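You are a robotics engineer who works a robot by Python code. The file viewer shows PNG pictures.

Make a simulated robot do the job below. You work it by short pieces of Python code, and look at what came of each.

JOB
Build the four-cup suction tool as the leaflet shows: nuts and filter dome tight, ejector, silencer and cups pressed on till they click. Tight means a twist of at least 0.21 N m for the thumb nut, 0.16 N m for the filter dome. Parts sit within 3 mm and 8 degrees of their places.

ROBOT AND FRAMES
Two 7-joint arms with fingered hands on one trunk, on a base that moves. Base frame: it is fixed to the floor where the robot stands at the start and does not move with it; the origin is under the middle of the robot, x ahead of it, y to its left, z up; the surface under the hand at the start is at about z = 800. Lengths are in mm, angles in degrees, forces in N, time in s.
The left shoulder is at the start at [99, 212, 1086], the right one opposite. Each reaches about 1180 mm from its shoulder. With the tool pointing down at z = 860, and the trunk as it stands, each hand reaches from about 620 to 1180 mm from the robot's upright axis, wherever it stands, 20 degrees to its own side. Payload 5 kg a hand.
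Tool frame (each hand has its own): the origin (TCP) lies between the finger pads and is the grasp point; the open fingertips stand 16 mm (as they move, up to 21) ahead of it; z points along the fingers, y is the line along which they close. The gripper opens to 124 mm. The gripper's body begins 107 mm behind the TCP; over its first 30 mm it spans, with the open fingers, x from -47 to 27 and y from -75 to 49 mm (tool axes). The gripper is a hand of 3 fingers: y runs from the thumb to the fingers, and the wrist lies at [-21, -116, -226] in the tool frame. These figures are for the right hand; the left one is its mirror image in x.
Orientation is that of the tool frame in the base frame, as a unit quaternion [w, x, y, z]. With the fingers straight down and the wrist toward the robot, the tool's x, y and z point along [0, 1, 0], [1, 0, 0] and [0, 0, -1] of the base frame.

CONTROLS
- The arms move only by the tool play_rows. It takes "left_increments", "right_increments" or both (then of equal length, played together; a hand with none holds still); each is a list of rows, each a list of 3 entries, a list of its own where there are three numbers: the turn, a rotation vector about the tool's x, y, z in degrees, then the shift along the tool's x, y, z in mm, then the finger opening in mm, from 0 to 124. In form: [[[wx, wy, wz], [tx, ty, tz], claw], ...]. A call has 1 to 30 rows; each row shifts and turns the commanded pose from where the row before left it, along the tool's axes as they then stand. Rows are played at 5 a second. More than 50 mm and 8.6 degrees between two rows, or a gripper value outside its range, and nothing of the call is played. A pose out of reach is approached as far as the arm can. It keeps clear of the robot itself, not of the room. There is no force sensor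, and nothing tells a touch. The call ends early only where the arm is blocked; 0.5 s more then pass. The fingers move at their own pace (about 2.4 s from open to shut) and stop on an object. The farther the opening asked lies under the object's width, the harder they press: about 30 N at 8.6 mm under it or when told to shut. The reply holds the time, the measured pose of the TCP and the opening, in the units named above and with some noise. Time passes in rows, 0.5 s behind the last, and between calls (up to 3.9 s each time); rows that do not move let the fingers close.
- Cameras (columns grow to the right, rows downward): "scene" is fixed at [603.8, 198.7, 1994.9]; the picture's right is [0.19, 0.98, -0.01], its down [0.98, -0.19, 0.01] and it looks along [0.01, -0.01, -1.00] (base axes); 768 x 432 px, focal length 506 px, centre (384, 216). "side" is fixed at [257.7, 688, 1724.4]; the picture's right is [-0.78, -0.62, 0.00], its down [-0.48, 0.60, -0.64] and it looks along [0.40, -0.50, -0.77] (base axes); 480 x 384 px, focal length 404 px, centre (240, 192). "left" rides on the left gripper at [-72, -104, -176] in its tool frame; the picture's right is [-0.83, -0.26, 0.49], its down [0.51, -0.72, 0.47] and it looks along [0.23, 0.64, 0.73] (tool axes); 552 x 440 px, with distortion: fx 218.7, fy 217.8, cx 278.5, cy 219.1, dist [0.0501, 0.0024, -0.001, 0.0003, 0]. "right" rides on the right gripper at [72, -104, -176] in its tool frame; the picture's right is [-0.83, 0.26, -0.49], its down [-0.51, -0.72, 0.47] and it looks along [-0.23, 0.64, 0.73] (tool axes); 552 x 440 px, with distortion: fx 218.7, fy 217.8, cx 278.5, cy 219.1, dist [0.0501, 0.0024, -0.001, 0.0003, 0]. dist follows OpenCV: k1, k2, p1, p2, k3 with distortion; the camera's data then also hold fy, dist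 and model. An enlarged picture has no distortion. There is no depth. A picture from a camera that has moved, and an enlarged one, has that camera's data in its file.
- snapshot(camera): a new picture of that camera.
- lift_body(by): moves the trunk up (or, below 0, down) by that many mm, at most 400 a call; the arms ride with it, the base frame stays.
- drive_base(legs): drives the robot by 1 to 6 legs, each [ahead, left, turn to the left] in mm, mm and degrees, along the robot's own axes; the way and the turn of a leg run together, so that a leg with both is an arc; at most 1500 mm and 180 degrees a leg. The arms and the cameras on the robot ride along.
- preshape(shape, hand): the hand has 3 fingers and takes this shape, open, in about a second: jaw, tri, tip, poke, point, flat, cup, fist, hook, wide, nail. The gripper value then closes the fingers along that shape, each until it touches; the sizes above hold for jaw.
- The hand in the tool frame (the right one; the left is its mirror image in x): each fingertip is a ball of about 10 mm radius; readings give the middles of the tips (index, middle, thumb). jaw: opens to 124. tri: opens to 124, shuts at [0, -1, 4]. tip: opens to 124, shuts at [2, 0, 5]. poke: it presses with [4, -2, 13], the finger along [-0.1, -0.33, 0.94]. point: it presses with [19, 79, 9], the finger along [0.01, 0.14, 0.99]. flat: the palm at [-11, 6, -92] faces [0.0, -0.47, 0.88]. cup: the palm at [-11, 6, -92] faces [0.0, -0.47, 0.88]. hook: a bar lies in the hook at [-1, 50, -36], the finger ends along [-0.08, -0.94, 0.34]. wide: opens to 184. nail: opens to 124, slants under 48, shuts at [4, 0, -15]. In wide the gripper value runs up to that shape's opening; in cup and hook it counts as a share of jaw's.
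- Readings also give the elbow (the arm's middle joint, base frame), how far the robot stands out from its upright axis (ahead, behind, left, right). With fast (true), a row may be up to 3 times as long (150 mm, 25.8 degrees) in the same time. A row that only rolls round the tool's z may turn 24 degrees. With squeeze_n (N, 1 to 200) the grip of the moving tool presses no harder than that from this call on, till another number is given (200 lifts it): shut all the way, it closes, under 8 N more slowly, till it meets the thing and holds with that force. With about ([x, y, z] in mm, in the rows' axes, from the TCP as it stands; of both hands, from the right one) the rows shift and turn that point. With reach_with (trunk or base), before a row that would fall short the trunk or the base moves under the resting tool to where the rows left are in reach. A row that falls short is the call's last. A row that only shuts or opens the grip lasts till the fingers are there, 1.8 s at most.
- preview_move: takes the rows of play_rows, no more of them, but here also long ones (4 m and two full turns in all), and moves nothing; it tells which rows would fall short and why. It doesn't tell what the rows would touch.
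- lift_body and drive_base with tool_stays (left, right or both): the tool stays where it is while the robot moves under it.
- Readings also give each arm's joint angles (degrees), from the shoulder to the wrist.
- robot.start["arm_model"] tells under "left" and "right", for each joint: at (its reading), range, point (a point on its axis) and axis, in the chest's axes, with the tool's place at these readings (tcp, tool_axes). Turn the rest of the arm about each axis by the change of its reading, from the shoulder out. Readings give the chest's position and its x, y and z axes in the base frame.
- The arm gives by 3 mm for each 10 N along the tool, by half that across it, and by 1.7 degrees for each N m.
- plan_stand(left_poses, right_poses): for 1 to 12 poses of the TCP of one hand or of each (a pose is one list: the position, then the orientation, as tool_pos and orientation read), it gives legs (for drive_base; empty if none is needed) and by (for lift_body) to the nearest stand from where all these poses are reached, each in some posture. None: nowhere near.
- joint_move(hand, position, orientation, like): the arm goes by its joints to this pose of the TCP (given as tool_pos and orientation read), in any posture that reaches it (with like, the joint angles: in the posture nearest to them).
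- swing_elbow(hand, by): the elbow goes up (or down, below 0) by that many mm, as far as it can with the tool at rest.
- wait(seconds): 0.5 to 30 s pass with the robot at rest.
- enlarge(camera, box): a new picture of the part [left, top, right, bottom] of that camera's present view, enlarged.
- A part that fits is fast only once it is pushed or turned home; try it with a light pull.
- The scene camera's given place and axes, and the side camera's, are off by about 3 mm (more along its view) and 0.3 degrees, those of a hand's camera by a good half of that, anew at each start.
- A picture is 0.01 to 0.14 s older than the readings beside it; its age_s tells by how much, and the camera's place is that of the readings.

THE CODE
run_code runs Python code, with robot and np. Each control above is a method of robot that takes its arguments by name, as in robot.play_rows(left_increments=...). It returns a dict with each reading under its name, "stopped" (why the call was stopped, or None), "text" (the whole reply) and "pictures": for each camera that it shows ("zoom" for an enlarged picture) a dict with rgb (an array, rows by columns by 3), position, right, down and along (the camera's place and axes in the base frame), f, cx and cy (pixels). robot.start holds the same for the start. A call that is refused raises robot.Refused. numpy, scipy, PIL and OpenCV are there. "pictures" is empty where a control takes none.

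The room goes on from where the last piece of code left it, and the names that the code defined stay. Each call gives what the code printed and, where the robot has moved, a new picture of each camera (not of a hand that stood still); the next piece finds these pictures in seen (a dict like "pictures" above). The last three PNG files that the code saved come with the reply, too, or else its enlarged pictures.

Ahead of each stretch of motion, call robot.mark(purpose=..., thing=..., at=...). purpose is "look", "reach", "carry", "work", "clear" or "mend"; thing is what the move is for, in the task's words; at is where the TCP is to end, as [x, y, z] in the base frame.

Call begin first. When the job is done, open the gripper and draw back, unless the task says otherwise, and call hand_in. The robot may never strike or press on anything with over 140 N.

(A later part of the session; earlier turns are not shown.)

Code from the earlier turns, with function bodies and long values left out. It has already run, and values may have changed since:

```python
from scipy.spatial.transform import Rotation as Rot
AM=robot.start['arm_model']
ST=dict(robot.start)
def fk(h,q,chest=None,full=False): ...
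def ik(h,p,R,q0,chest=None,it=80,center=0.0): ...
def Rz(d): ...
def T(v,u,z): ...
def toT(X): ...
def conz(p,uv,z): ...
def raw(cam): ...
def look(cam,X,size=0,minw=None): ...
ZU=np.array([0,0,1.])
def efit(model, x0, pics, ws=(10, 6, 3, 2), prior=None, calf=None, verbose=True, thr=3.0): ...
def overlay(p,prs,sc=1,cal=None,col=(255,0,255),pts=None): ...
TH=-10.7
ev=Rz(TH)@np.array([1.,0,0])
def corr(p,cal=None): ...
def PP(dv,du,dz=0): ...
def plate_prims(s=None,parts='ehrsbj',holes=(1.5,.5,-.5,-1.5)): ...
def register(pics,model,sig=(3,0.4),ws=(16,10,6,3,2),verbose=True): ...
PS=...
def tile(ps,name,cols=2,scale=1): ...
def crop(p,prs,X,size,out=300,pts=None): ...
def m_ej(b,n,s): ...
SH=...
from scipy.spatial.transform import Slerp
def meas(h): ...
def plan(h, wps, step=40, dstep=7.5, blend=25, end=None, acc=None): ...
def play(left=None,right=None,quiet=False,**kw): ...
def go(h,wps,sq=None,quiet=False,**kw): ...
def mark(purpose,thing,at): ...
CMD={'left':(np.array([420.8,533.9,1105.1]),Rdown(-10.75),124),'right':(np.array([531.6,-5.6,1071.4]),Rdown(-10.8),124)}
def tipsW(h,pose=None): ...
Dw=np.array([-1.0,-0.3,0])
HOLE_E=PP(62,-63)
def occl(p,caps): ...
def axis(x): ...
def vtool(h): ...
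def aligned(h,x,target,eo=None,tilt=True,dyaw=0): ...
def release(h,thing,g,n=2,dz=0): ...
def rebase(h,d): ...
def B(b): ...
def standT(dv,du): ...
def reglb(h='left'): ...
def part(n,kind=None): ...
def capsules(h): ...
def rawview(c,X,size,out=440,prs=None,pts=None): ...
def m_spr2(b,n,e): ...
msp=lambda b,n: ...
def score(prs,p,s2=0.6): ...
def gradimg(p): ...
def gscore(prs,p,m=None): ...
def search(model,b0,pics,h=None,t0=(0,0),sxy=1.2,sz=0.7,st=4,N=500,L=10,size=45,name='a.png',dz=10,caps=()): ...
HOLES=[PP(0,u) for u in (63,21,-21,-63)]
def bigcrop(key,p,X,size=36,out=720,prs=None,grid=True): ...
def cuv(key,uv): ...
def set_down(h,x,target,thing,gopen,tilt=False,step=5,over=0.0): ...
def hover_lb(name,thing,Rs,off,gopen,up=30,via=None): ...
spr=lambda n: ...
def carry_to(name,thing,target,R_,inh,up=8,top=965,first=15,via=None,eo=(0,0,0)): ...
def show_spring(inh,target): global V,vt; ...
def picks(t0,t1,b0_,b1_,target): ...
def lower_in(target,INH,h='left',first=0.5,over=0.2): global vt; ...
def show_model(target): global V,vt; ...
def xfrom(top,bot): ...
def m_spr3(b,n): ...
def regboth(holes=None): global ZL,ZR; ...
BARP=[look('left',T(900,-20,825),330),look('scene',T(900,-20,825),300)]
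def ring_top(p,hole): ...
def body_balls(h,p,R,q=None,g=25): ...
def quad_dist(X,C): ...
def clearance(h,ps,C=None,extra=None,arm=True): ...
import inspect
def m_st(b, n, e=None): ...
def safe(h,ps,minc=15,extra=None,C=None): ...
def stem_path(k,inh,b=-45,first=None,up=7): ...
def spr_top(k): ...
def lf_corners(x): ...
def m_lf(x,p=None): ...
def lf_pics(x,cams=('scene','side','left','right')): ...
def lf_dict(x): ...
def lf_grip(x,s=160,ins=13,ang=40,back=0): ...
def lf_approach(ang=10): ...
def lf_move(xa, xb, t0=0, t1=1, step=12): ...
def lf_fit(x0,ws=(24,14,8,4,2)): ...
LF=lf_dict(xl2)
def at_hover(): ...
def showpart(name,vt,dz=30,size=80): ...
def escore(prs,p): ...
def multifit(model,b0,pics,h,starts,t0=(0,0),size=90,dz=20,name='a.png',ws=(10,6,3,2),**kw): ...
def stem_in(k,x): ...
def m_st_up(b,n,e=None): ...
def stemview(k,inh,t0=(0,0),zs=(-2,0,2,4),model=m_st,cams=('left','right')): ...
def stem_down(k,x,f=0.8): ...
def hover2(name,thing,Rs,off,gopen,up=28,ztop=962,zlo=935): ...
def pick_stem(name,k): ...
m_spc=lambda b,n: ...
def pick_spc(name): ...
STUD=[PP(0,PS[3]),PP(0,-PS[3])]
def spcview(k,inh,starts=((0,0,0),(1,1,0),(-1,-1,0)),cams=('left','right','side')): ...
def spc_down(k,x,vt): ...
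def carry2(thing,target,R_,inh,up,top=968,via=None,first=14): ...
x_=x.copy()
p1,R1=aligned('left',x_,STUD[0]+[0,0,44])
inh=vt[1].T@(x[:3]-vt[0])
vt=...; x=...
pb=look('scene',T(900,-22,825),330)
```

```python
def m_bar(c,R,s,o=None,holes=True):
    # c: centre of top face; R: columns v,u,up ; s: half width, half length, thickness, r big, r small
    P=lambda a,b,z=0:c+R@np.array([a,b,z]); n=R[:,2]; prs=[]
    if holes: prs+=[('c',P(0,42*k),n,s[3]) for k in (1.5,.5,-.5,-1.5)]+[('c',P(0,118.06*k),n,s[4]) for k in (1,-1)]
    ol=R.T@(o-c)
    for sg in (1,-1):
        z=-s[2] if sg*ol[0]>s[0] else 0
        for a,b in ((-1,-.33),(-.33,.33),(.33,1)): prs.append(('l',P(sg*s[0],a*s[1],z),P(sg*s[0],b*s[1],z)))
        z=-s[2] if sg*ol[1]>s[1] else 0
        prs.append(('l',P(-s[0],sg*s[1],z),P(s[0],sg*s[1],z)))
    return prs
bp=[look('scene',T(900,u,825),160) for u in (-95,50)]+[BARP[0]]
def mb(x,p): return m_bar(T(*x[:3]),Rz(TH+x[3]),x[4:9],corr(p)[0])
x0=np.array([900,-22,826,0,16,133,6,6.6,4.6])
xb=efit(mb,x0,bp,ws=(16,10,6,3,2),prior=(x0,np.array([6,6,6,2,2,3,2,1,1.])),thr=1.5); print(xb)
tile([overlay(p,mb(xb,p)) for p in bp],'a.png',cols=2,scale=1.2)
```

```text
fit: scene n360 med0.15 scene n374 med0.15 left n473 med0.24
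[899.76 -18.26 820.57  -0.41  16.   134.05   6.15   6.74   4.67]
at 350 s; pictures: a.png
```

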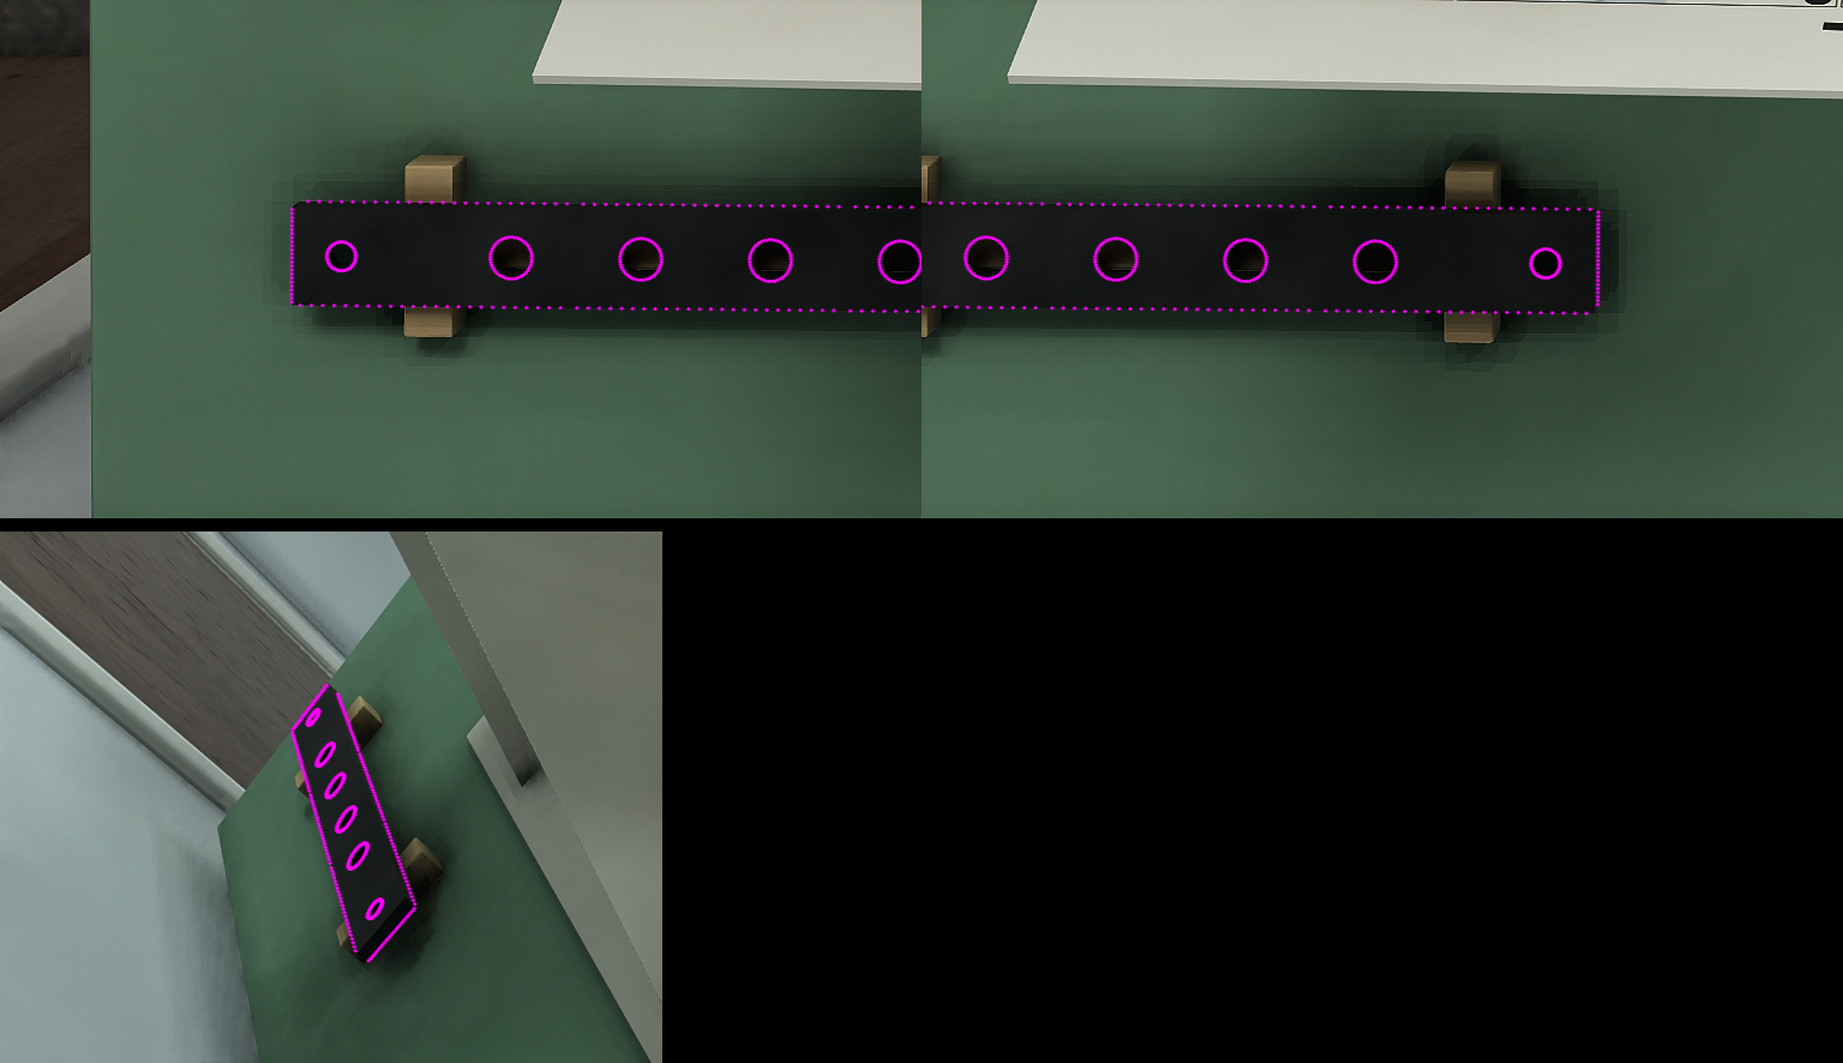

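```python
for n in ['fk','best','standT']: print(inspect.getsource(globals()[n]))
print({k:v for k,v in ST.items() if k not in('text',)})
```

```text
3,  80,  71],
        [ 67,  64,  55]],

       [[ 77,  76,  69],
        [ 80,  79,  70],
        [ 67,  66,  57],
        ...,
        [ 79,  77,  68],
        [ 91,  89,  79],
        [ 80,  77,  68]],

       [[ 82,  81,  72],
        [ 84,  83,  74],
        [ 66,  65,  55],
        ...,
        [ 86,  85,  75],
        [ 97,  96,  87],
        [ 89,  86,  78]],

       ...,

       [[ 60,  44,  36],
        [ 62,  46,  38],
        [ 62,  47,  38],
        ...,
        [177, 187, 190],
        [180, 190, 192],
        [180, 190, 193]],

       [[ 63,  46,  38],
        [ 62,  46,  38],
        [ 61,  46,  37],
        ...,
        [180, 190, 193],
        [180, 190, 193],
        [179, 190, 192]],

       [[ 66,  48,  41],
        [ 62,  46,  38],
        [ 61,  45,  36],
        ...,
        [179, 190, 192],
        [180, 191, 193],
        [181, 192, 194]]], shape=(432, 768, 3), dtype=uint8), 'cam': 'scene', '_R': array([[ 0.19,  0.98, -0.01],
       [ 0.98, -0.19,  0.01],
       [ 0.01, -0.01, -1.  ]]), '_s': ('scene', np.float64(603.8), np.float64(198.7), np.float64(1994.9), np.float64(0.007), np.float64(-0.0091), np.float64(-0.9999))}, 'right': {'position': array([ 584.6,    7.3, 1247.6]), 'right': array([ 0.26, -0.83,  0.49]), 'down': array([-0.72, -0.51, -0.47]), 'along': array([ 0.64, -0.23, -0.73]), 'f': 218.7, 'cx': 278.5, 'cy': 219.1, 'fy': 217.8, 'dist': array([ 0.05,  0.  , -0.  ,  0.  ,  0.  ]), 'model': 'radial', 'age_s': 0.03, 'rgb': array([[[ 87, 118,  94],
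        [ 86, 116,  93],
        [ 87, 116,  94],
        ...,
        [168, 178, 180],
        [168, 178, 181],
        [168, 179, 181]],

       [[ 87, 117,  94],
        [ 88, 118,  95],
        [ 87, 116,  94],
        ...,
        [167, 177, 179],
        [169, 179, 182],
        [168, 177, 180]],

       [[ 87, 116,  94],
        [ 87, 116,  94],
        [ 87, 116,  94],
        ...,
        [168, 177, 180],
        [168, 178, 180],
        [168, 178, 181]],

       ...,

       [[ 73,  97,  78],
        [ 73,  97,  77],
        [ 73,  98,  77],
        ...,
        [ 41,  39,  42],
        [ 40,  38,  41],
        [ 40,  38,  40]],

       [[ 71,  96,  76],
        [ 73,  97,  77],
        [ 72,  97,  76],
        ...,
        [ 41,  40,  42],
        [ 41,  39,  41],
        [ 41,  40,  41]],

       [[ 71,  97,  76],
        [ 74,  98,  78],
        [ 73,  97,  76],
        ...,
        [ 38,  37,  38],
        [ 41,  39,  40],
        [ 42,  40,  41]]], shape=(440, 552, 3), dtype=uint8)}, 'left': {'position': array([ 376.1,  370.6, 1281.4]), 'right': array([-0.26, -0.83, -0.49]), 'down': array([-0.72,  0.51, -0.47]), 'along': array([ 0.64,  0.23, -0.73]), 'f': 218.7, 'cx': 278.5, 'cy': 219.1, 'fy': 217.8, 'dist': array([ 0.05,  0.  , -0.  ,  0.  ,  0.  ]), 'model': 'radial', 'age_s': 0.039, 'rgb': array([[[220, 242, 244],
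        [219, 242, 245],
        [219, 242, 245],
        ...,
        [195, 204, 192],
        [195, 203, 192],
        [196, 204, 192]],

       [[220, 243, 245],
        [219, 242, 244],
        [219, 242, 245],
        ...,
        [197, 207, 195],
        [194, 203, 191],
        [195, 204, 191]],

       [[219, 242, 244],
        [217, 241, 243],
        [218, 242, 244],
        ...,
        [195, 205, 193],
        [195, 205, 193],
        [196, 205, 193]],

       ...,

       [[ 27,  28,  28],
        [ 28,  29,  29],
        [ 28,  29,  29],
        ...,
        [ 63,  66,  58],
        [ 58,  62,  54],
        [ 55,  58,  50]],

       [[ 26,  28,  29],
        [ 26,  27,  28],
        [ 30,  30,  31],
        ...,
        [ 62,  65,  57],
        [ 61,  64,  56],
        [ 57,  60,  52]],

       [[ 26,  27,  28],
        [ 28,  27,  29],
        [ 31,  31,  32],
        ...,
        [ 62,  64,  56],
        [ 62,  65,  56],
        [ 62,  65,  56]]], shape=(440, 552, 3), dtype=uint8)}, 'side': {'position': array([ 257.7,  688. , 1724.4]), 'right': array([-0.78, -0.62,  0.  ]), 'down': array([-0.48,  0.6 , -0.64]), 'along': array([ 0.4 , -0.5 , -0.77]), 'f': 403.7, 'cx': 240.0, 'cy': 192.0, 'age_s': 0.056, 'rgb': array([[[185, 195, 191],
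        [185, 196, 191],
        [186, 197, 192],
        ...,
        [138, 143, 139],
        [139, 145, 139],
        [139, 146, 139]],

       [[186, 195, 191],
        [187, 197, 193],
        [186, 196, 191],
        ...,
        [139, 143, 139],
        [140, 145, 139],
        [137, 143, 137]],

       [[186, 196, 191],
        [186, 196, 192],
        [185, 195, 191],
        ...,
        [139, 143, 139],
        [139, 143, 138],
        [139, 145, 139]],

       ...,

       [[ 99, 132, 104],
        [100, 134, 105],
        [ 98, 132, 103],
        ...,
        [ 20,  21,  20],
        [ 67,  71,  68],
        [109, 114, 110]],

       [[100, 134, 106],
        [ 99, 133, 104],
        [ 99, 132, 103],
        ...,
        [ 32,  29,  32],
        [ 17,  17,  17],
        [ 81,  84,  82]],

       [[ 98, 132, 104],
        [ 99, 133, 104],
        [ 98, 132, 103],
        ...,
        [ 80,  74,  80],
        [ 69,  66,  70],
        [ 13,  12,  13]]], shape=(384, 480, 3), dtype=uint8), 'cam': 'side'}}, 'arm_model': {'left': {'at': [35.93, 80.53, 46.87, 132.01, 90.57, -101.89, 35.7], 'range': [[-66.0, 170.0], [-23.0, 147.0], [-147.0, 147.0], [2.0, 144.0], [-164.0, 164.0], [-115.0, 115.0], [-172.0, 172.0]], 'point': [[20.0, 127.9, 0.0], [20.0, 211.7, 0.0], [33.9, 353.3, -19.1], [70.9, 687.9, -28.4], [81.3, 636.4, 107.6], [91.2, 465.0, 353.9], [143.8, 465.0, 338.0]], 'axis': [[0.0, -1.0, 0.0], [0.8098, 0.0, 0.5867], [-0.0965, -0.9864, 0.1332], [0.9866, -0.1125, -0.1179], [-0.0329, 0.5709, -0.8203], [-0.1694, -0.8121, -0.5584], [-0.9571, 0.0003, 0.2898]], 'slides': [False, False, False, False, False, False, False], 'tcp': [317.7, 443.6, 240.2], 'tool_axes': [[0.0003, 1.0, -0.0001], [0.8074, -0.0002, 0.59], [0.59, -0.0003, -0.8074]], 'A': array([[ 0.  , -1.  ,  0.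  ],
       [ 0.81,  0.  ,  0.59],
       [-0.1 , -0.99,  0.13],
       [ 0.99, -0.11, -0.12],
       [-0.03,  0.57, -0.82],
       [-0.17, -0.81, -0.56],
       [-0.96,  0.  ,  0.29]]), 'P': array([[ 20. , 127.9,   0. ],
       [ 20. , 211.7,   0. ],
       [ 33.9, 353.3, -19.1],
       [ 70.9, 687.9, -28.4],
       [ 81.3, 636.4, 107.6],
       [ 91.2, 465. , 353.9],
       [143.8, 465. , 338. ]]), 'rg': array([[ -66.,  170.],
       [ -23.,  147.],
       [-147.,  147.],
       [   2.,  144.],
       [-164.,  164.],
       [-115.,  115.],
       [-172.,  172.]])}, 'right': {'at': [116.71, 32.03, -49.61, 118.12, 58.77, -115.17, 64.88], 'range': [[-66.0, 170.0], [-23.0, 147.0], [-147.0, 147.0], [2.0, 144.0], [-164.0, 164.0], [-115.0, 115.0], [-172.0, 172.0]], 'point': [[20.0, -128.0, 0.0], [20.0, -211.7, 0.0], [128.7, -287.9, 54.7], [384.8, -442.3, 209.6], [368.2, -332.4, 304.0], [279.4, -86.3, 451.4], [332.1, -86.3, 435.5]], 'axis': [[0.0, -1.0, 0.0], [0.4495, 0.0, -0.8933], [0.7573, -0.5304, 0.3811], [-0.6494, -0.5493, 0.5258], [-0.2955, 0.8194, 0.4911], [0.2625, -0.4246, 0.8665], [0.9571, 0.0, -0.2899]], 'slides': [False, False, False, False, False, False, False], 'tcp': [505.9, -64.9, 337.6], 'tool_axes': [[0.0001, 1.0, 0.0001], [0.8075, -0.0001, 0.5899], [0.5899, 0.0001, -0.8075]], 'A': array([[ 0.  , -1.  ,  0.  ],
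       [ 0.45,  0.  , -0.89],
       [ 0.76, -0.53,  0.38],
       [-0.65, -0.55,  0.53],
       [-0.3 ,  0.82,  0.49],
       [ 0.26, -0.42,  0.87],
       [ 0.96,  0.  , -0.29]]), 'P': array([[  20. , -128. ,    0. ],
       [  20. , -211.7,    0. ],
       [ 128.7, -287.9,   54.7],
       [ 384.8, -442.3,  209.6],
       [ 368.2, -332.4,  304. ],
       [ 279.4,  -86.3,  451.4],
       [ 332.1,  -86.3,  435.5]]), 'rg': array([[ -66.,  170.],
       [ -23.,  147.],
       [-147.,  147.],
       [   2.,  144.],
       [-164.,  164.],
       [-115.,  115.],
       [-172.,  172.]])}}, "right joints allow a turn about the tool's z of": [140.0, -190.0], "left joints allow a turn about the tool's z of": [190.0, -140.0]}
at 350 s; pictures: none, as the robot has not moved
```

```python
def track(h,poses,chest,q=None):
    q=np.array(ST[h+'_joint angles'],float) if q is None else q; out=[]
    for p,R in poses:
        q,e=ik(h,p,R,q,chest,it=80); m=AM[h]['rg']; out.append((q.copy(),e,np.minimum(q-m[:,0],m[:,1]-q).min()))
    return out
def brange(h,p,chest,b0):
    res=[]
    for sg in (-1,1):
        last=None
        for (q,e,mg),b in zip(track(h,[(p,B(b0+sg*k)) for k in range(0,260,10)],chest),range(0,260,10)):
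            if e>1: break
            last=b0+sg*b
        res.append(last)
    return res
def Rbar(tilt): return Rot.from_rotvec(np.radians(tilt)*ev).as_matrix()@B(-0.4)
print('wrist dir check',toT(Rbar(10)@np.array([0,0,-226.])))
for dv,du in ((60,130),(60,60),(30,60),(60,0),(30,0),(0,0),(30,-50)):
    ch=standT(dv,du)
    a=track('right',[(T(700,-100,900),B(20)),(T(900,-70,822),Rbar(6))],ch)[-1]; b=track('right',[(T(515,250,930),B(20)),(T(515,341,900),Rbar(6))],ch)[-1]
    n=track('left',[(T(795,660,835),B(-35))],ch)[-1]
    print((dv,du),'barpick',np.round(a[0]).astype(int),round(a[1]),'place',np.round(b[0]).astype(int),round(b[1]),'| nut pick',np.round(n[0]).astype(int),round(n[1]))
    print('    L at left stud',brange('left',STUD[0]+[0,0,48],ch,-45),'L at right stud',brange('left',STUD[1]+[0,0,48],ch,-45),'R at right stud',brange('right',STUD[1]+[0,0,48],ch,50),'R at h0',brange('right',HOLES[0]+[0,0,70],ch,50))
```

```text
wrist dir check [ -0.   -39.24 222.57]
(60, 130) barpick [120  44 -83  64  76 -54  25] 0 place [126  32 -85 128  56 -93  97] 0 | nut pick [-39 127  62  78 115 -42 -21] 0
    L at left stud [-235, 105] L at right stud [-125, -5] R at right stud [-100, 250] R at h0 [-100, 250]
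(60, 60) barpick [120  41 -83  67  71 -55  33] 0 place [126  23 -85 123  55 -95 100] 0 | nut pick [-40 124  63  72 121 -45 -31] 0
    L at left stud [-225, 115] L at right stud [-155, 35] R at right stud [-100, 250] R at h0 [-100, 250]
(30, 60) barpick [120  36 -83  59  73 -54  28] 0 place [126  23 -85 119  55 -93  97] 0 | nut pick [-42 128  65  65 123 -47 -34] 0
    L at left stud [-225, 115] L at right stud [-155, 35] R at right stud [-110, 250] R at h0 [-100, 240]
(60, 0) barpick [120  37 -84  69  67 -57  39] 0 place [127  15 -86 118  55 -96 102] 0 | nut pick [-41 123  64  66 126 -48 -40] 0
    L at left stud [-215, 125] L at right stud [-195, 65] R at right stud [-100, 250] R at h0 [-90, 230]
(30, 0) barpick [120  33 -83  61  69 -56  34] 0 place [127  15 -86 114  55 -94  98] 0 | nut pick [-44 127  66  58 128 -50 -43] 0
    L at left stud [-215, 125] L at right stud [-175, 65] R at right stud [-110, 250] R at h0 [-90, 210]
(0, 0) barpick [120  29 -83  52  72 -54  29] 0 place [126  15 -86 110  54 -91  95] 0 | nut pick [-46 132  68  49 130 -53 -46] 0
    L at left stud [-205, 125] L at right stud [-165, 55] R at right stud [-120, 240] R at h0 [-80, 190]
(30, -50) barpick [120  30 -84  62  67 -57  39] 0 place [127   9 -86 109  54 -94  99] 0 | nut pick [-45 128  67  51 132 -54 -50] 0
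    L at left stud [-205, 135] L at right stud [-215, 95] R at right stud [-110, 240] R at h0 [-60, 180]
at 350 s; pictures: none, as the robot has not moved
```

```python
def balls_ch(h,p,R,q,ch,g=50):
    out=body_balls(h,p,R,None,g); pts=fk(h,q,ch,full=True)[2]
    return out+[(pts[5]+(pts[3]-pts[5])*t,r) for t,r in ((.2,60),(.4,78),(.6,65),(.8,50),(1,65))]
for dv,du in ((60,130),(60,0)):
  ch=standT(dv,du)
  for off,tilt in ((0,12),(20,10),(30,8),(30,12),(40,6),(40,10),(52,0),(52,6)):
    p=T(900,-18.3-off,822.5); R=Rbar(tilt)
    a=track('right',[(T(700,-100,900),B(20)),(p,R)],ch)[-1]
    print((dv,du),off,tilt,[int(quad_dist(c,LF)-r) for c,r in balls_ch('right',p,R,a[0],ch)][11:],'elbow',toT(fk('right',a[0],ch,True)[2][3]).round())
print(LF)
```

```text
(60, 130) 0 12 [141, 102, 61, 24, 11, 33, 71, 117, 202, 291, 352] elbow [ 362. -219. 1041.]
(60, 130) 20 10 [146, 109, 71, 36, 12, 40, 81, 125, 208, 297, 357] elbow [ 359. -223. 1044.]
(60, 130) 30 8 [148, 111, 74, 39, 13, 42, 83, 127, 210, 299, 359] elbow [ 359. -224. 1046.]
(60, 130) 30 12 [152, 117, 84, 54, 16, 51, 94, 134, 215, 302, 361] elbow [ 355. -227. 1042.]
(60, 130) 40 6 [150, 114, 77, 41, 15, 45, 85, 129, 212, 300, 360] elbow [ 358. -224. 1048.]
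(60, 130) 40 10 [154, 120, 87, 56, 18, 54, 97, 137, 217, 304, 363] elbow [ 355. -228. 1044.]
(60, 130) 52 0 [150, 112, 71, 29, 17, 41, 77, 124, 209, 298, 359] elbow [ 361. -222. 1053.]
(60, 130) 52 6 [156, 121, 86, 53, 19, 53, 95, 136, 217, 304, 364] elbow [ 356. -227. 1048.]
(60, 0) 0 12 [141, 102, 61, 24, 11, 33, 83, 134, 222, 314, 377] elbow [ 396. -299. 1037.]
(60, 0) 20 10 [146, 109, 71, 36, 12, 40, 94, 144, 231, 322, 384] elbow [ 393. -305. 1039.]
(60, 0) 30 8 [148, 111, 74, 39, 13, 42, 96, 146, 233, 324, 386] elbow [ 392. -307. 1042.]
(60, 0) 30 12 [152, 117, 84, 54, 16, 51, 108, 156, 240, 330, 391] elbow [ 388. -313. 1037.]
(60, 0) 40 6 [150, 114, 77, 41, 15, 45, 98, 148, 235, 326, 388] elbow [ 392. -308. 1044.]
(60, 0) 40 10 [154, 120, 87, 56, 18, 54, 111, 158, 243, 332, 394] elbow [ 387. -314. 1040.]
(60, 0) 52 0 [150, 112, 71, 29, 17, 41, 89, 142, 230, 322, 385] elbow [ 395. -303. 1051.]
(60, 0) 52 6 [156, 121, 86, 53, 19, 53, 108, 157, 242, 332, 394] elbow [ 388. -313. 1045.]
{'BR': array([630.38,   7.23, 805.3 ]), 'BL': array([637.73, 427.77, 805.3 ]), 'TL': array([ 789.92,  425.1 , 1065.11]), 'TR': array([ 782.57,    4.57, 1065.11])}
at 350 s; pictures: none, as the robot has not moved
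```

```python
pr_,Rr=meas('right'); pr_=pr_+Dw
oc,Rc=corr(raw('right')); print(Rr.T@(oc-pr_), SH['sil'])
def box(c,R,lo,hi):
    P=lambda i,j,k:c+R@np.array([(lo[0],hi[0])[i],(lo[1],hi[1])[j],(lo[2],hi[2])[k]])
    return [('l',P(0,j,k),P(1,j,k)) for j in (0,1) for k in (0,1)]+[('l',P(i,0,k),P(i,1,k)) for i in (0,1) for k in (0,1)]+[('l',P(i,j,0),P(i,j,1)) for i in (0,1) for j in (0,1)]
bx=box(oc,Rc.T,(-11,-11,-24),(11,11,0))
X=oc+Rr@np.array([-30,0,-10.])
ims=[crop(look(c,X,200),bx,X,200,700,pts=[oc]) for c in ('scene','side')]
ol,Rl=corr(raw('left')); bx2=box(ol,Rl.T,(-11,-11,-24),(11,11,0)); X=ol+meas('left')[1]@np.array([30,0,-10.])
ims+=[crop(look(c,X,200),bx2,X,200,700,pts=[ol]) for c in ('scene','side')]
tile(ims,'a.png',cols=2)
```

```text
[  73.05 -107.62 -177.29] [ 9.95 29.    8.08 32.45  8.51]
at 350 s; pictures: a.png
```

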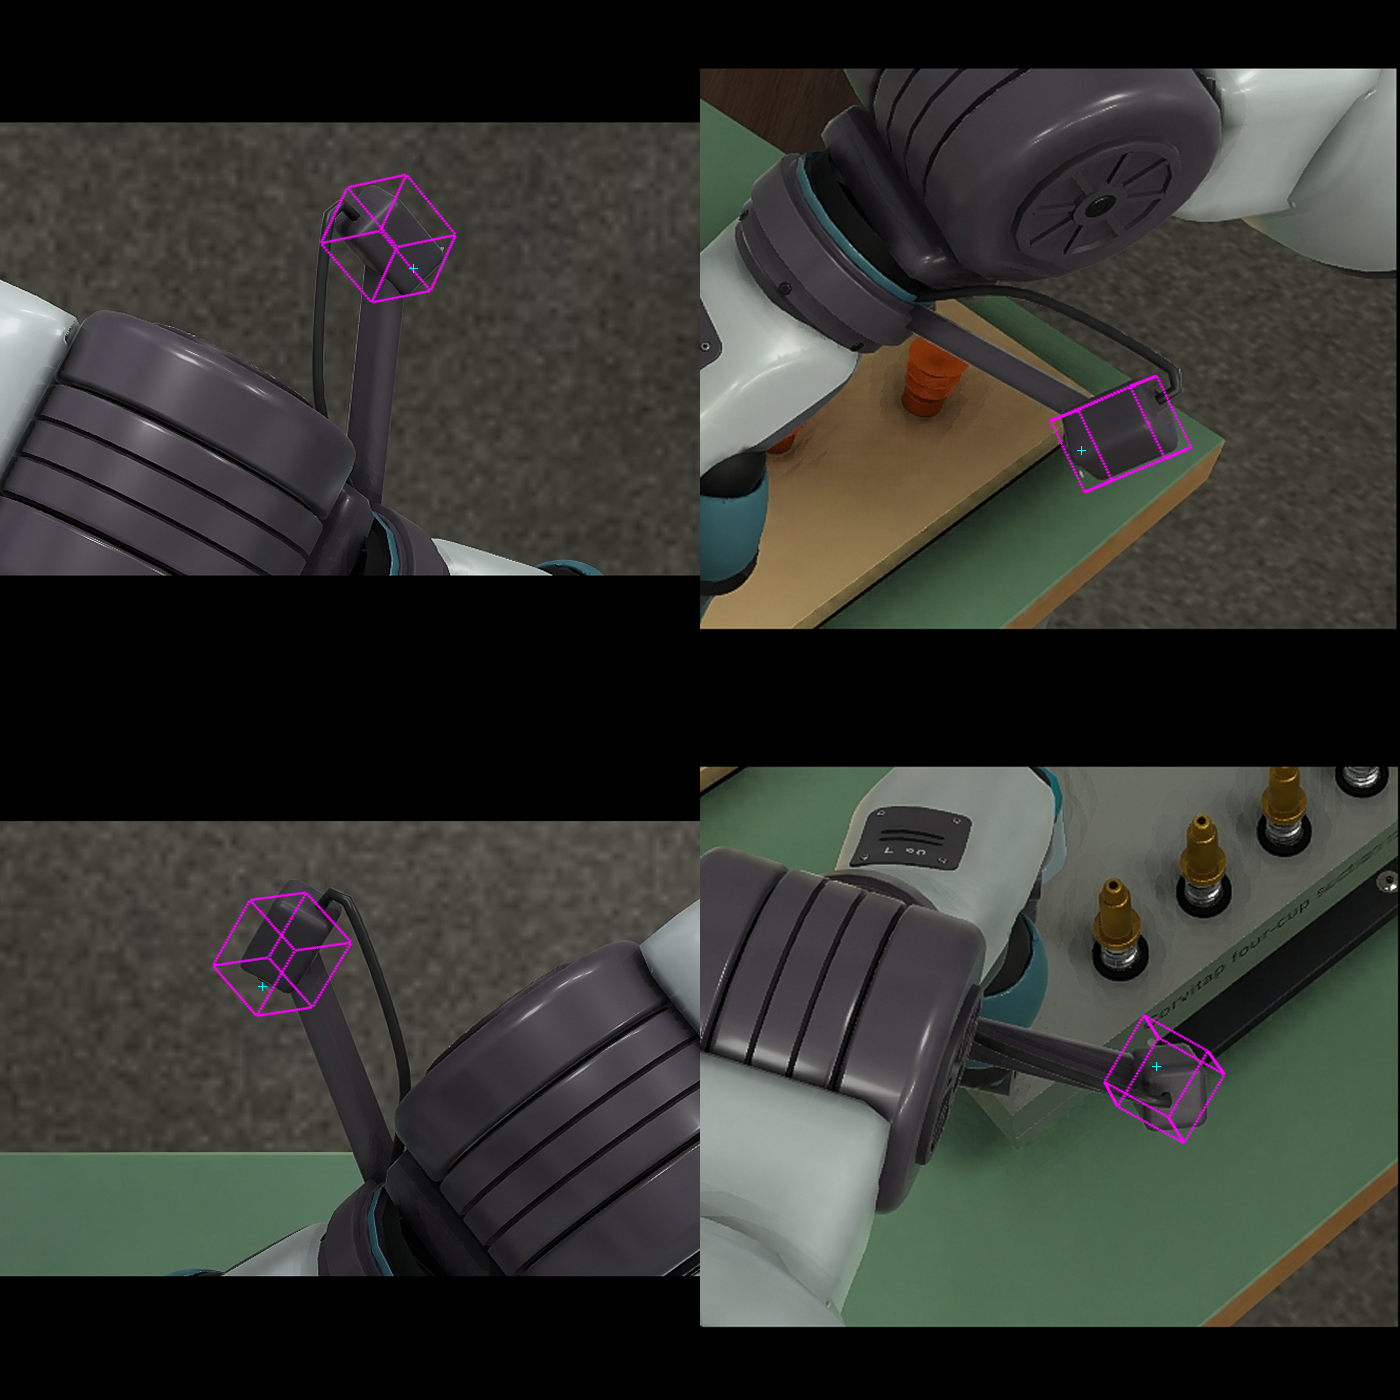

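```python
camloc=Rr.T@(oc-pr_); camax=Rr.T@Rc.T
CAMX=[(camloc+camax@np.array([i*9,j*9,k]),3) for i in (-1,1) for j in (-1,1) for k in (-2,-22)]+[(camloc+camax@np.array([0,0,-31.]),4)]
_bb=body_balls
def body_balls(h,p,R,q=None,g=25):
    out=_bb(h,p,R,q,g); s=np.array([1 if h=='right' else -1,1,1.])
    out[15]=(p+R@(camloc*s),14); out[16]=(p+R@(np.array([35,-95,-185.])*s),14)
    return out+[(p+R@(c*s),r) for c,r in CAMX]
BS=xb[4:9].copy(); OFF=14; TILT=20; Rg=Rbar(TILT)
barc=T(*xb[:3]); Rb0=Rz(TH+xb[3])
# pinch centre (tool 0,-0.5,4.2) on the bar's mid plane
gb=barc+Rb0@np.array([0,-OFF,-3.0])-Rg@np.array([0,-0.5,4.2]); print(toT(gb))
hov=gb-Rg[:,2]*27
sl=Slerp([0,1],Rot.from_matrix([CMD['right'][1],Rg]))
psr=plan('right',[(T(600,-70,915),sl(.5).as_matrix(),46),(T(860,-115,895),Rg,46),(hov-Rg[:,2]*14+T(-3,-8,0),None,46,22),(hov,None,46,10)],blend=60)
print([np.round(toT(p[0])).astype(int).tolist() for p in psr]); safe('right',psr,minc=10)
print([int(quad_dist(c,LF)-r) for c,r in body_balls('right',gb,Rg,None,46)], 'max v',max(toT(c)[0]+r for c,r in body_balls('right',gb,Rg,None,46)))
sc=look('scene',T(990,-20,800),200); print(toT(conz(sc,(384,216),800)))
tile([overlay(sc,[('l',T(995,-150,800),T(995,100,800))])],'a.png',cols=1)
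```

```text
[900.16 -33.7  821.52]
[[475, 126, 896], [495, 95, 899], [516, 62, 902], [537, 28, 906], [558, -5, 909], [581, -37, 912], [611, -63, 913], [648, -78, 911], [687, -85, 908], [726, -92, 905], [765, -99, 902], [804, -105, 899], [842, -110, 895], [864, -102, 888], [877, -87, 879], [888, -71, 869], [896, -56, 860], [899, -49, 853], [900, -43, 847]]
  n 19 clear (np.float64(25.3), 18, 23) | every row is in reach right fingertips at the last pose, as now bent (base frame): [[906.0, -202.0, 847.0], [9
[247, 251, 189, 250, 254, 169, 246, 251, 152, 207, 142, 155, 122, 94, 70, 32, 69, 36, 21, 35, 23, 48, 37, 49, 40, 27] max v 971.1551292054896
[988.65 -21.76 800.  ]
at 350 s; pictures: scene, side, a.png
```

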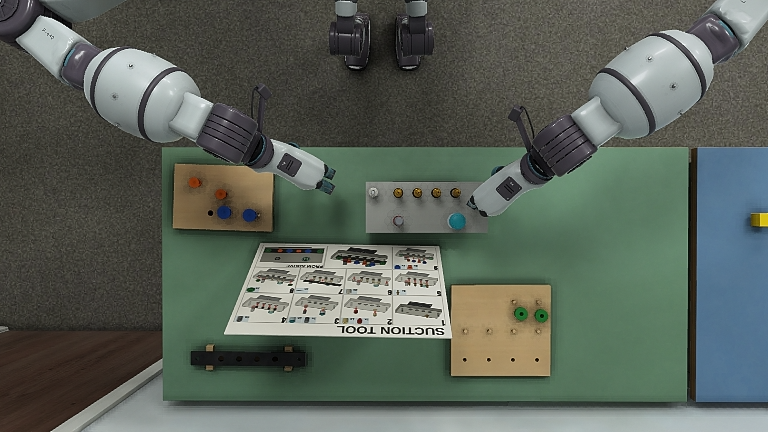

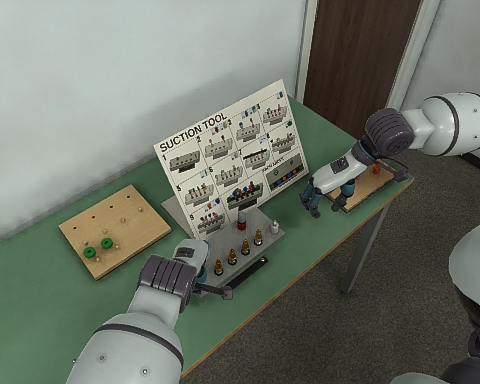

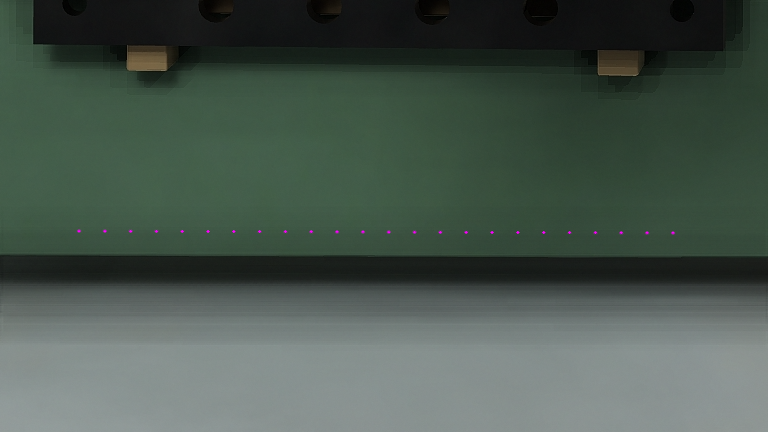

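```python
release('left','spacer',31)
c=CMD['left'][0].copy(); LW=T(520,640,938)
ps=plan('left',[(np.r_[c[:2],938],None,None,18),(LW,B(-65),None,30)],blend=14); safe('left',ps)
mark('clear','spacer',LW); play(left=ps)
def plate_model(spc=True,rings=True):
    prs=plate_prims(parts='e',holes=[])+m_ej(HOLE_E,ZU,SH['ej'])[:2]
    if rings: prs+=[('c',hh,ZU,PS[0],'front') for hh in HOLES]
    for s in STUD: prs+=[('s',s+[0,0,33],s+[0,0,38],PS[4]),('c',s+[0,0,PS[5]],ZU,PS[6],'back')]
    return prs
def regp(cam,hs=(),prs=None,ws=(10,6,3,2),verbose=False):
    g=[look(cam,PP(25,u),200) for u in (-65,65)]
    caps=sum([capsules(h) for h in hs],[])
    if caps:
        for p in g: p['mask']=occl(p,caps)
    register(g,prs or plate_model(),ws=ws,sig=(1.5,0.2),verbose=verbose); return g
g=regp('left',('left',),verbose=True)+regp('right',('right',),verbose=True)
ST4=[]
for k in range(4):
    pics=[look(c,HOLES[k]+[0,0,35],60) for c in ('left','right','side','scene')]
    x=multifit(m_st_up,HOLES[k]+[0,0,-13.5],pics,None,[(0,0,0)],zsig=1,ws=(6,4,2),name=None); ST4.append(x)
    print(k,'tip',toT(x[:3]-HOLES[k]),'tilt',x[3:],'body top',toT(x[:3]+axis(x)*57.3-HOLES[k]))
tile([overlay(p,sum([m_st_up(x[:3],axis(x)) for x in ST4],[])) for p in g],'a.png',cols=2,scale=1.3)
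```

```text
n 8 clear (np.float64(129.0), 0, 4) | every row is in reach left fingertips at the last pose, as now bent (base frame): [[636.0, 506.0, 931.0], [642
left t354.6 pos [632.5 532.6 938.9] yaw -75.5 err [2.71 0.27 0.9 ] [-0.13  0.1   0.18] w 28.4 tips [[-0.9, 26.4, 5.3], [12.7, -4.5, -57.2], [-0.3, -26.3, 3.0]] q [-20, 101, 62, 113, 119, -62, -37]
  fit: left n171 med0.24 left n198 med0.16
  fit: right n207 med0.21 right n129 med0.11
  scores [560]
0 tip [  0.54  -0.   -13.53] tilt [-0.16 -0.12] body top [ 0.39  0.13 43.77]
  scores [550]
1 tip [  0.36  -0.49 -13.55] tilt [-0.14 -0.04] body top [ 0.29 -0.37 43.75]
  scores [559]
2 tip [  0.55  -0.13 -13.52] tilt [-0.01 -0.14] body top [ 0.42 -0.15 43.78]
  scores [590]
3 tip [  0.63  -0.43 -13.52] tilt [ 0.12 -0.22] body top [ 0.44 -0.59 43.78]
at 355 s; pictures: scene, left, side, a.png
```

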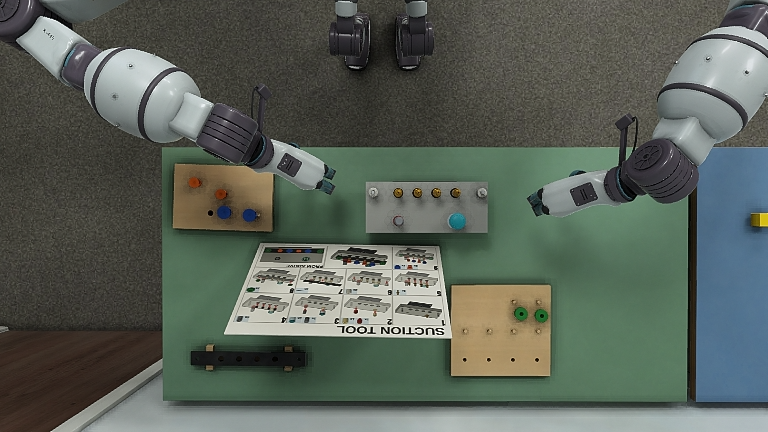

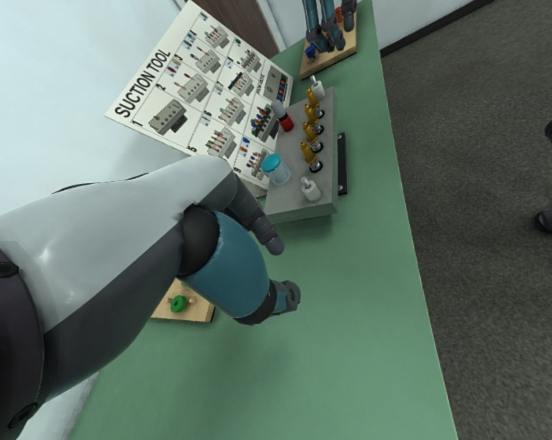

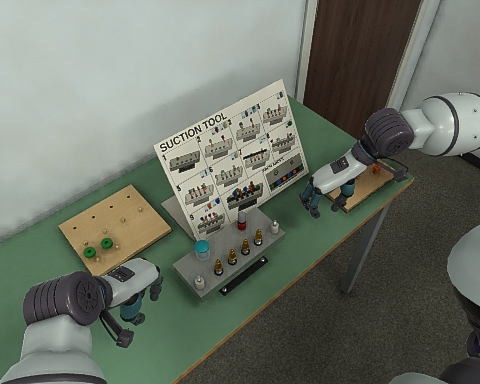

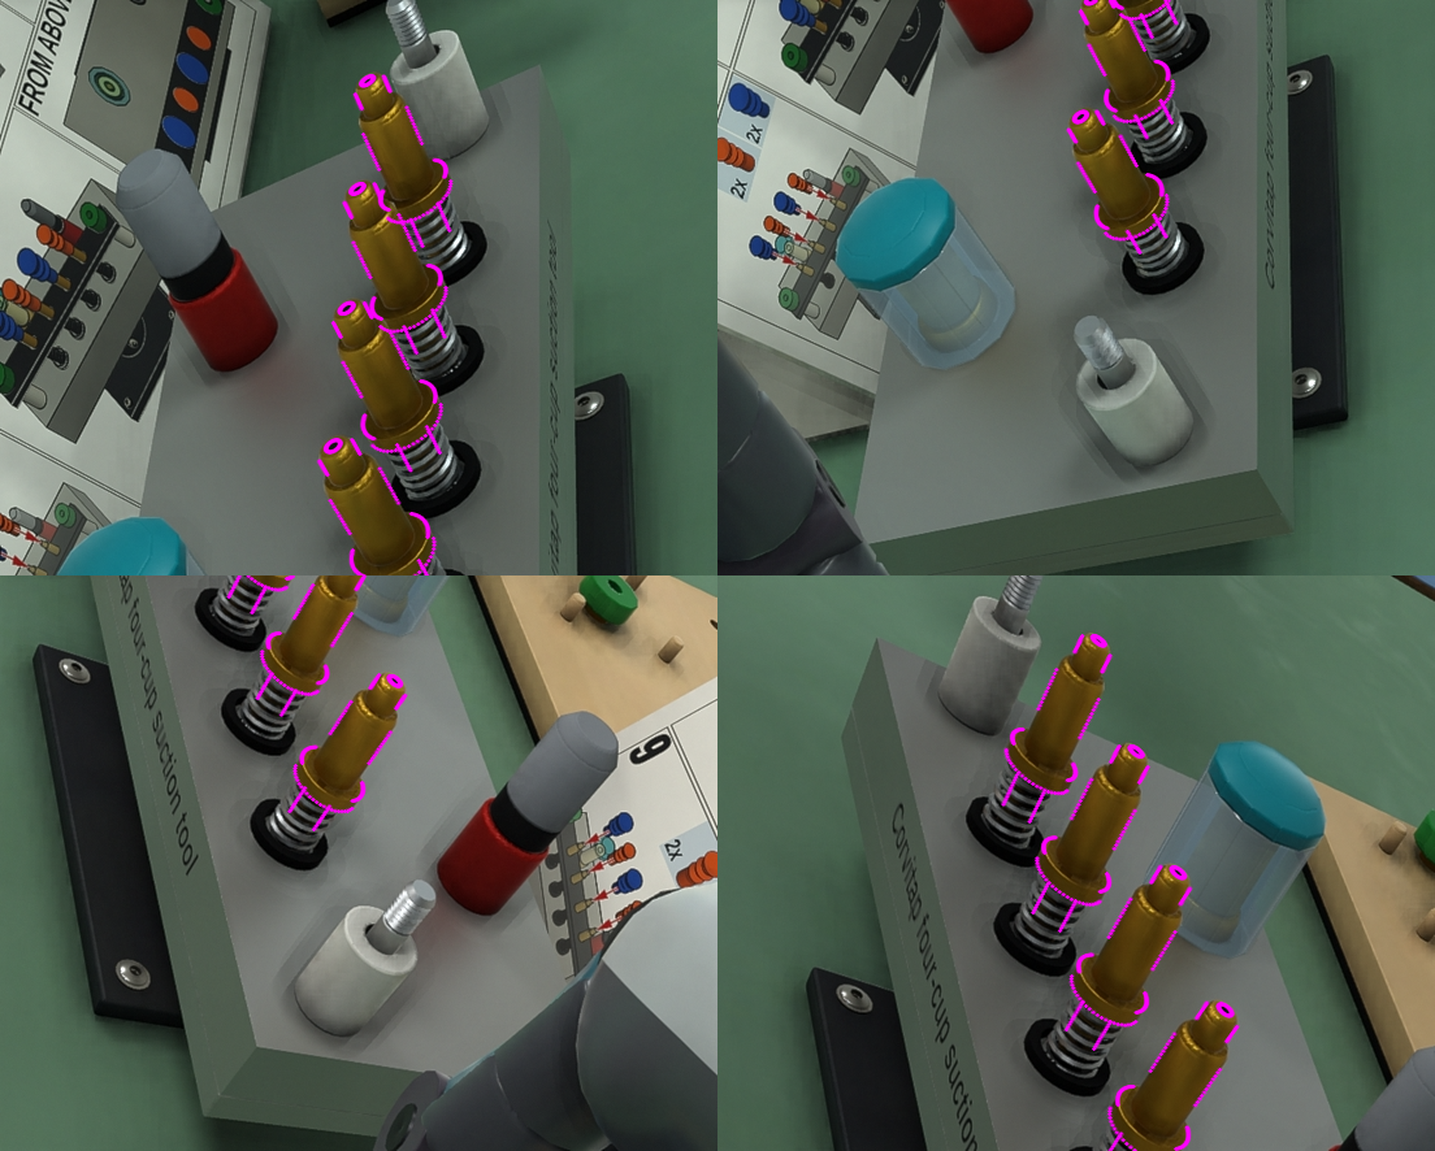

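```python
vt=vtool('right'); print(vt[0]-CMD['right'][0],np.degrees(Rot.from_matrix(vt[1]@CMD['right'][1].T).as_rotvec())); rebase('right',vt[0]-CMD['right'][0])
TILT=18.5; Rg=Rbar(TILT); gb=barc+Rb0@np.array([0,-OFF,-3.0])-Rg@np.array([0,-0.5,4.2]); hov=gb-Rg[:,2]*27
sl=Slerp([0,1],Rot.from_matrix([CMD['right'][1],Rg]))
psr=plan('right',[(T(600,-70,915),sl(.5).as_matrix(),46),(T(860,-115,895),Rg,46),(hov-Rg[:,2]*14+T(-3,-8,0),None,46,22),(hov,None,46,10)],blend=60)
safe('right',psr,minc=12); print(min(int(quad_dist(c,LF)-r) for c,r in body_balls('right',gb,Rg,None,46)))
mark('reach','bar',gb); play(right=psr)
def barprims(o): return m_bar(barc,Rb0,BS,o)
g=[look('right',barc+T(0,u,0),170) for u in (-70,70)]
for p in g: p['mask']=occl(p,capsules('right'))
print(register(g,barprims(corr(g[0])[0]),ws=(10,6,3,2),sig=(1.5,.2)))
vt=vtool('right'); print('vt-cmd',vt[0]-CMD['right'][0],np.degrees(Rot.from_matrix(vt[1]@CMD['right'][1].T).as_rotvec()))
tile([overlay(p,barprims(corr(p)[0]),pts=tipsW('right',vt)) for p in g],'a.png',cols=2,scale=1.5)
```

```text
[0.73 0.14 0.24] [-0.    0.1   0.02]
  n 19 clear (np.float64(19.0), 18, 23) | every row is in reach right fingertips at the last pose, as now bent (base frame): [[905.0, -202.0, 847.0], [9
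18
right t358.8 pos [ 878.1 -208.3  847.7] yaw -10.9 err [1.42 0.26 0.54] [-0.12 -0.06  0.15] w 43.1 tips [[11.9, 33.2, 5.5], [-12.0, 32.2, 5.4], [0.1, -33.9, 4.4]] q [120, 45, -83, 63, 89, -50, 23]
  fit: right n84 med0.16 right n259 med0.14
[-0.08 -0.49 -0.28  0.03 -0.03  0.02]
vt-cmd [-0.18 -0.88  0.64] [-0.12 -0.06  0.18]
at 359 s; pictures: scene, right, side, a.png
```

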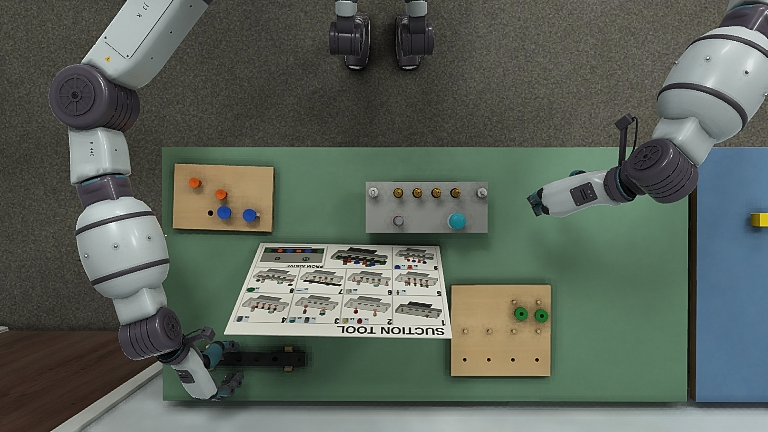

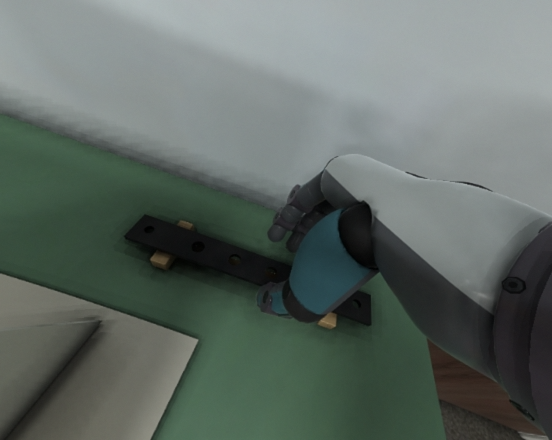

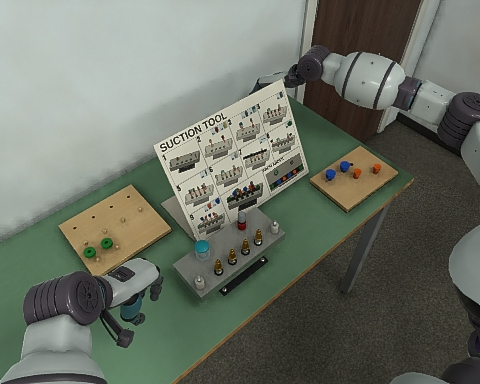

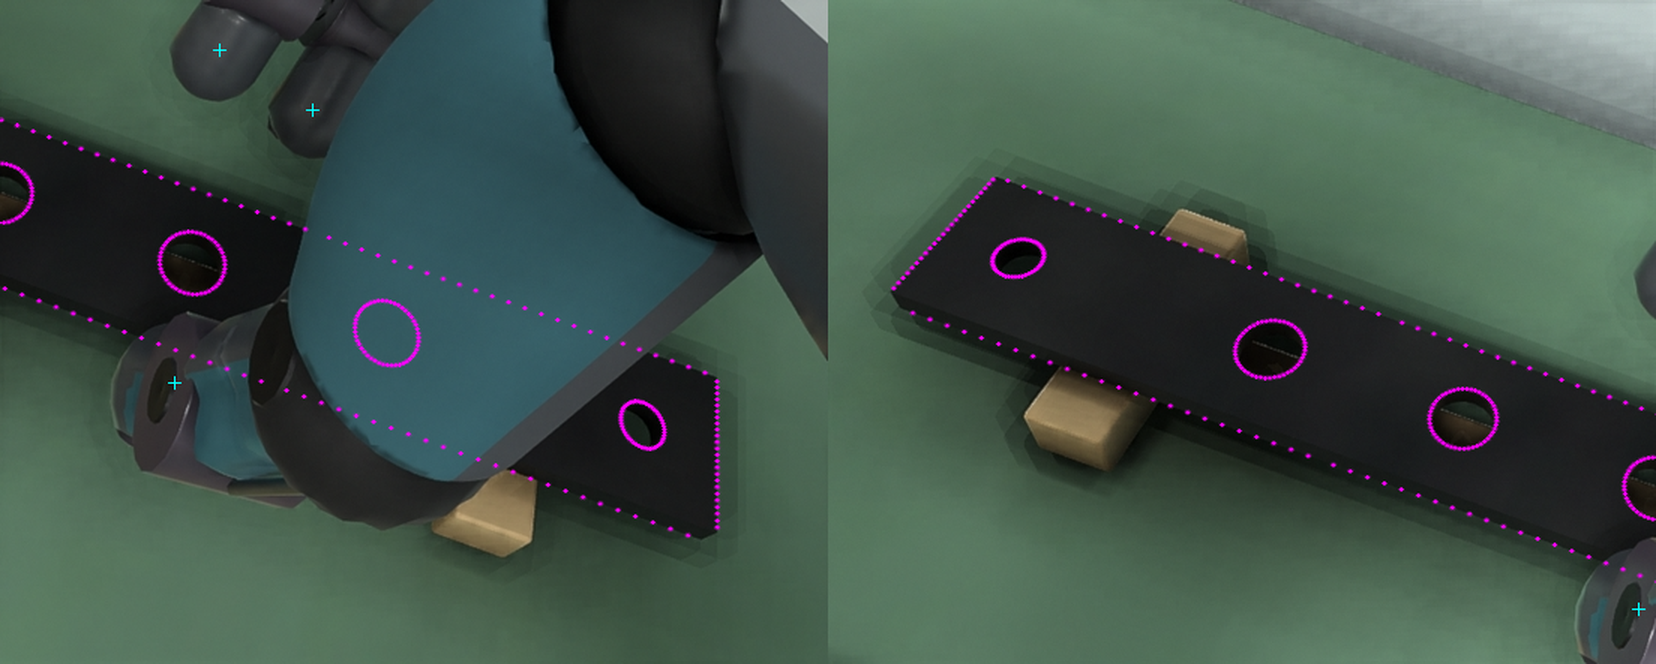

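```python
rebase('right',vt[0]-CMD['right'][0])
go('right',[(gb-Rg[:,2]*4,None,None,12),(gb+[0,0,0.3],None,None,3)])
def regbar():
    g=[look('right',barc+T(0,u,0),170) for u in (-70,70)]
    for p in g: p['mask']=occl(p,capsules('right'))
    print(register(g,barprims(corr(g[0])[0]),ws=(10,6,3,2),sig=(1.5,.2))); return g
g=regbar(); vt=vtool('right'); print('vt-gb',toT(vt[0]-gb)); print((tipsW('right',vt)-barc+[0,0,3])@Rb0)
tile([overlay(p,barprims(corr(p)[0]),pts=tipsW('right',vt)) for p in g]+[rawview('scene',T(850,-40,950),320,660)],'a.png',cols=3)
```

```text
right t359.9 pos [ 878.9 -200.5  821.1] yaw -11.0 err [ 0.63 -0.36 -0.76] [-0.13 -0.22  0.12] w 43.1 tips [[11.9, 33.2, 5.5], [-12.0, 32.2, 5.4], [0.1, -33.9, 4.4]] q [118, 44, -83, 63, 88, -48, 24]
  fit: right n158 med0.17 right n250 med0.13
[-0.6  -0.27 -0.45 -0.01 -0.02 -0.06]
vt-gb [-0.12 -0.52 -0.17]
[[ 33.54  -2.68   2.34]
 [ 32.63 -25.39  -5.14]
 [-33.51 -14.51  -0.31]]
at 360 s; pictures: scene, right, side, a.png
```

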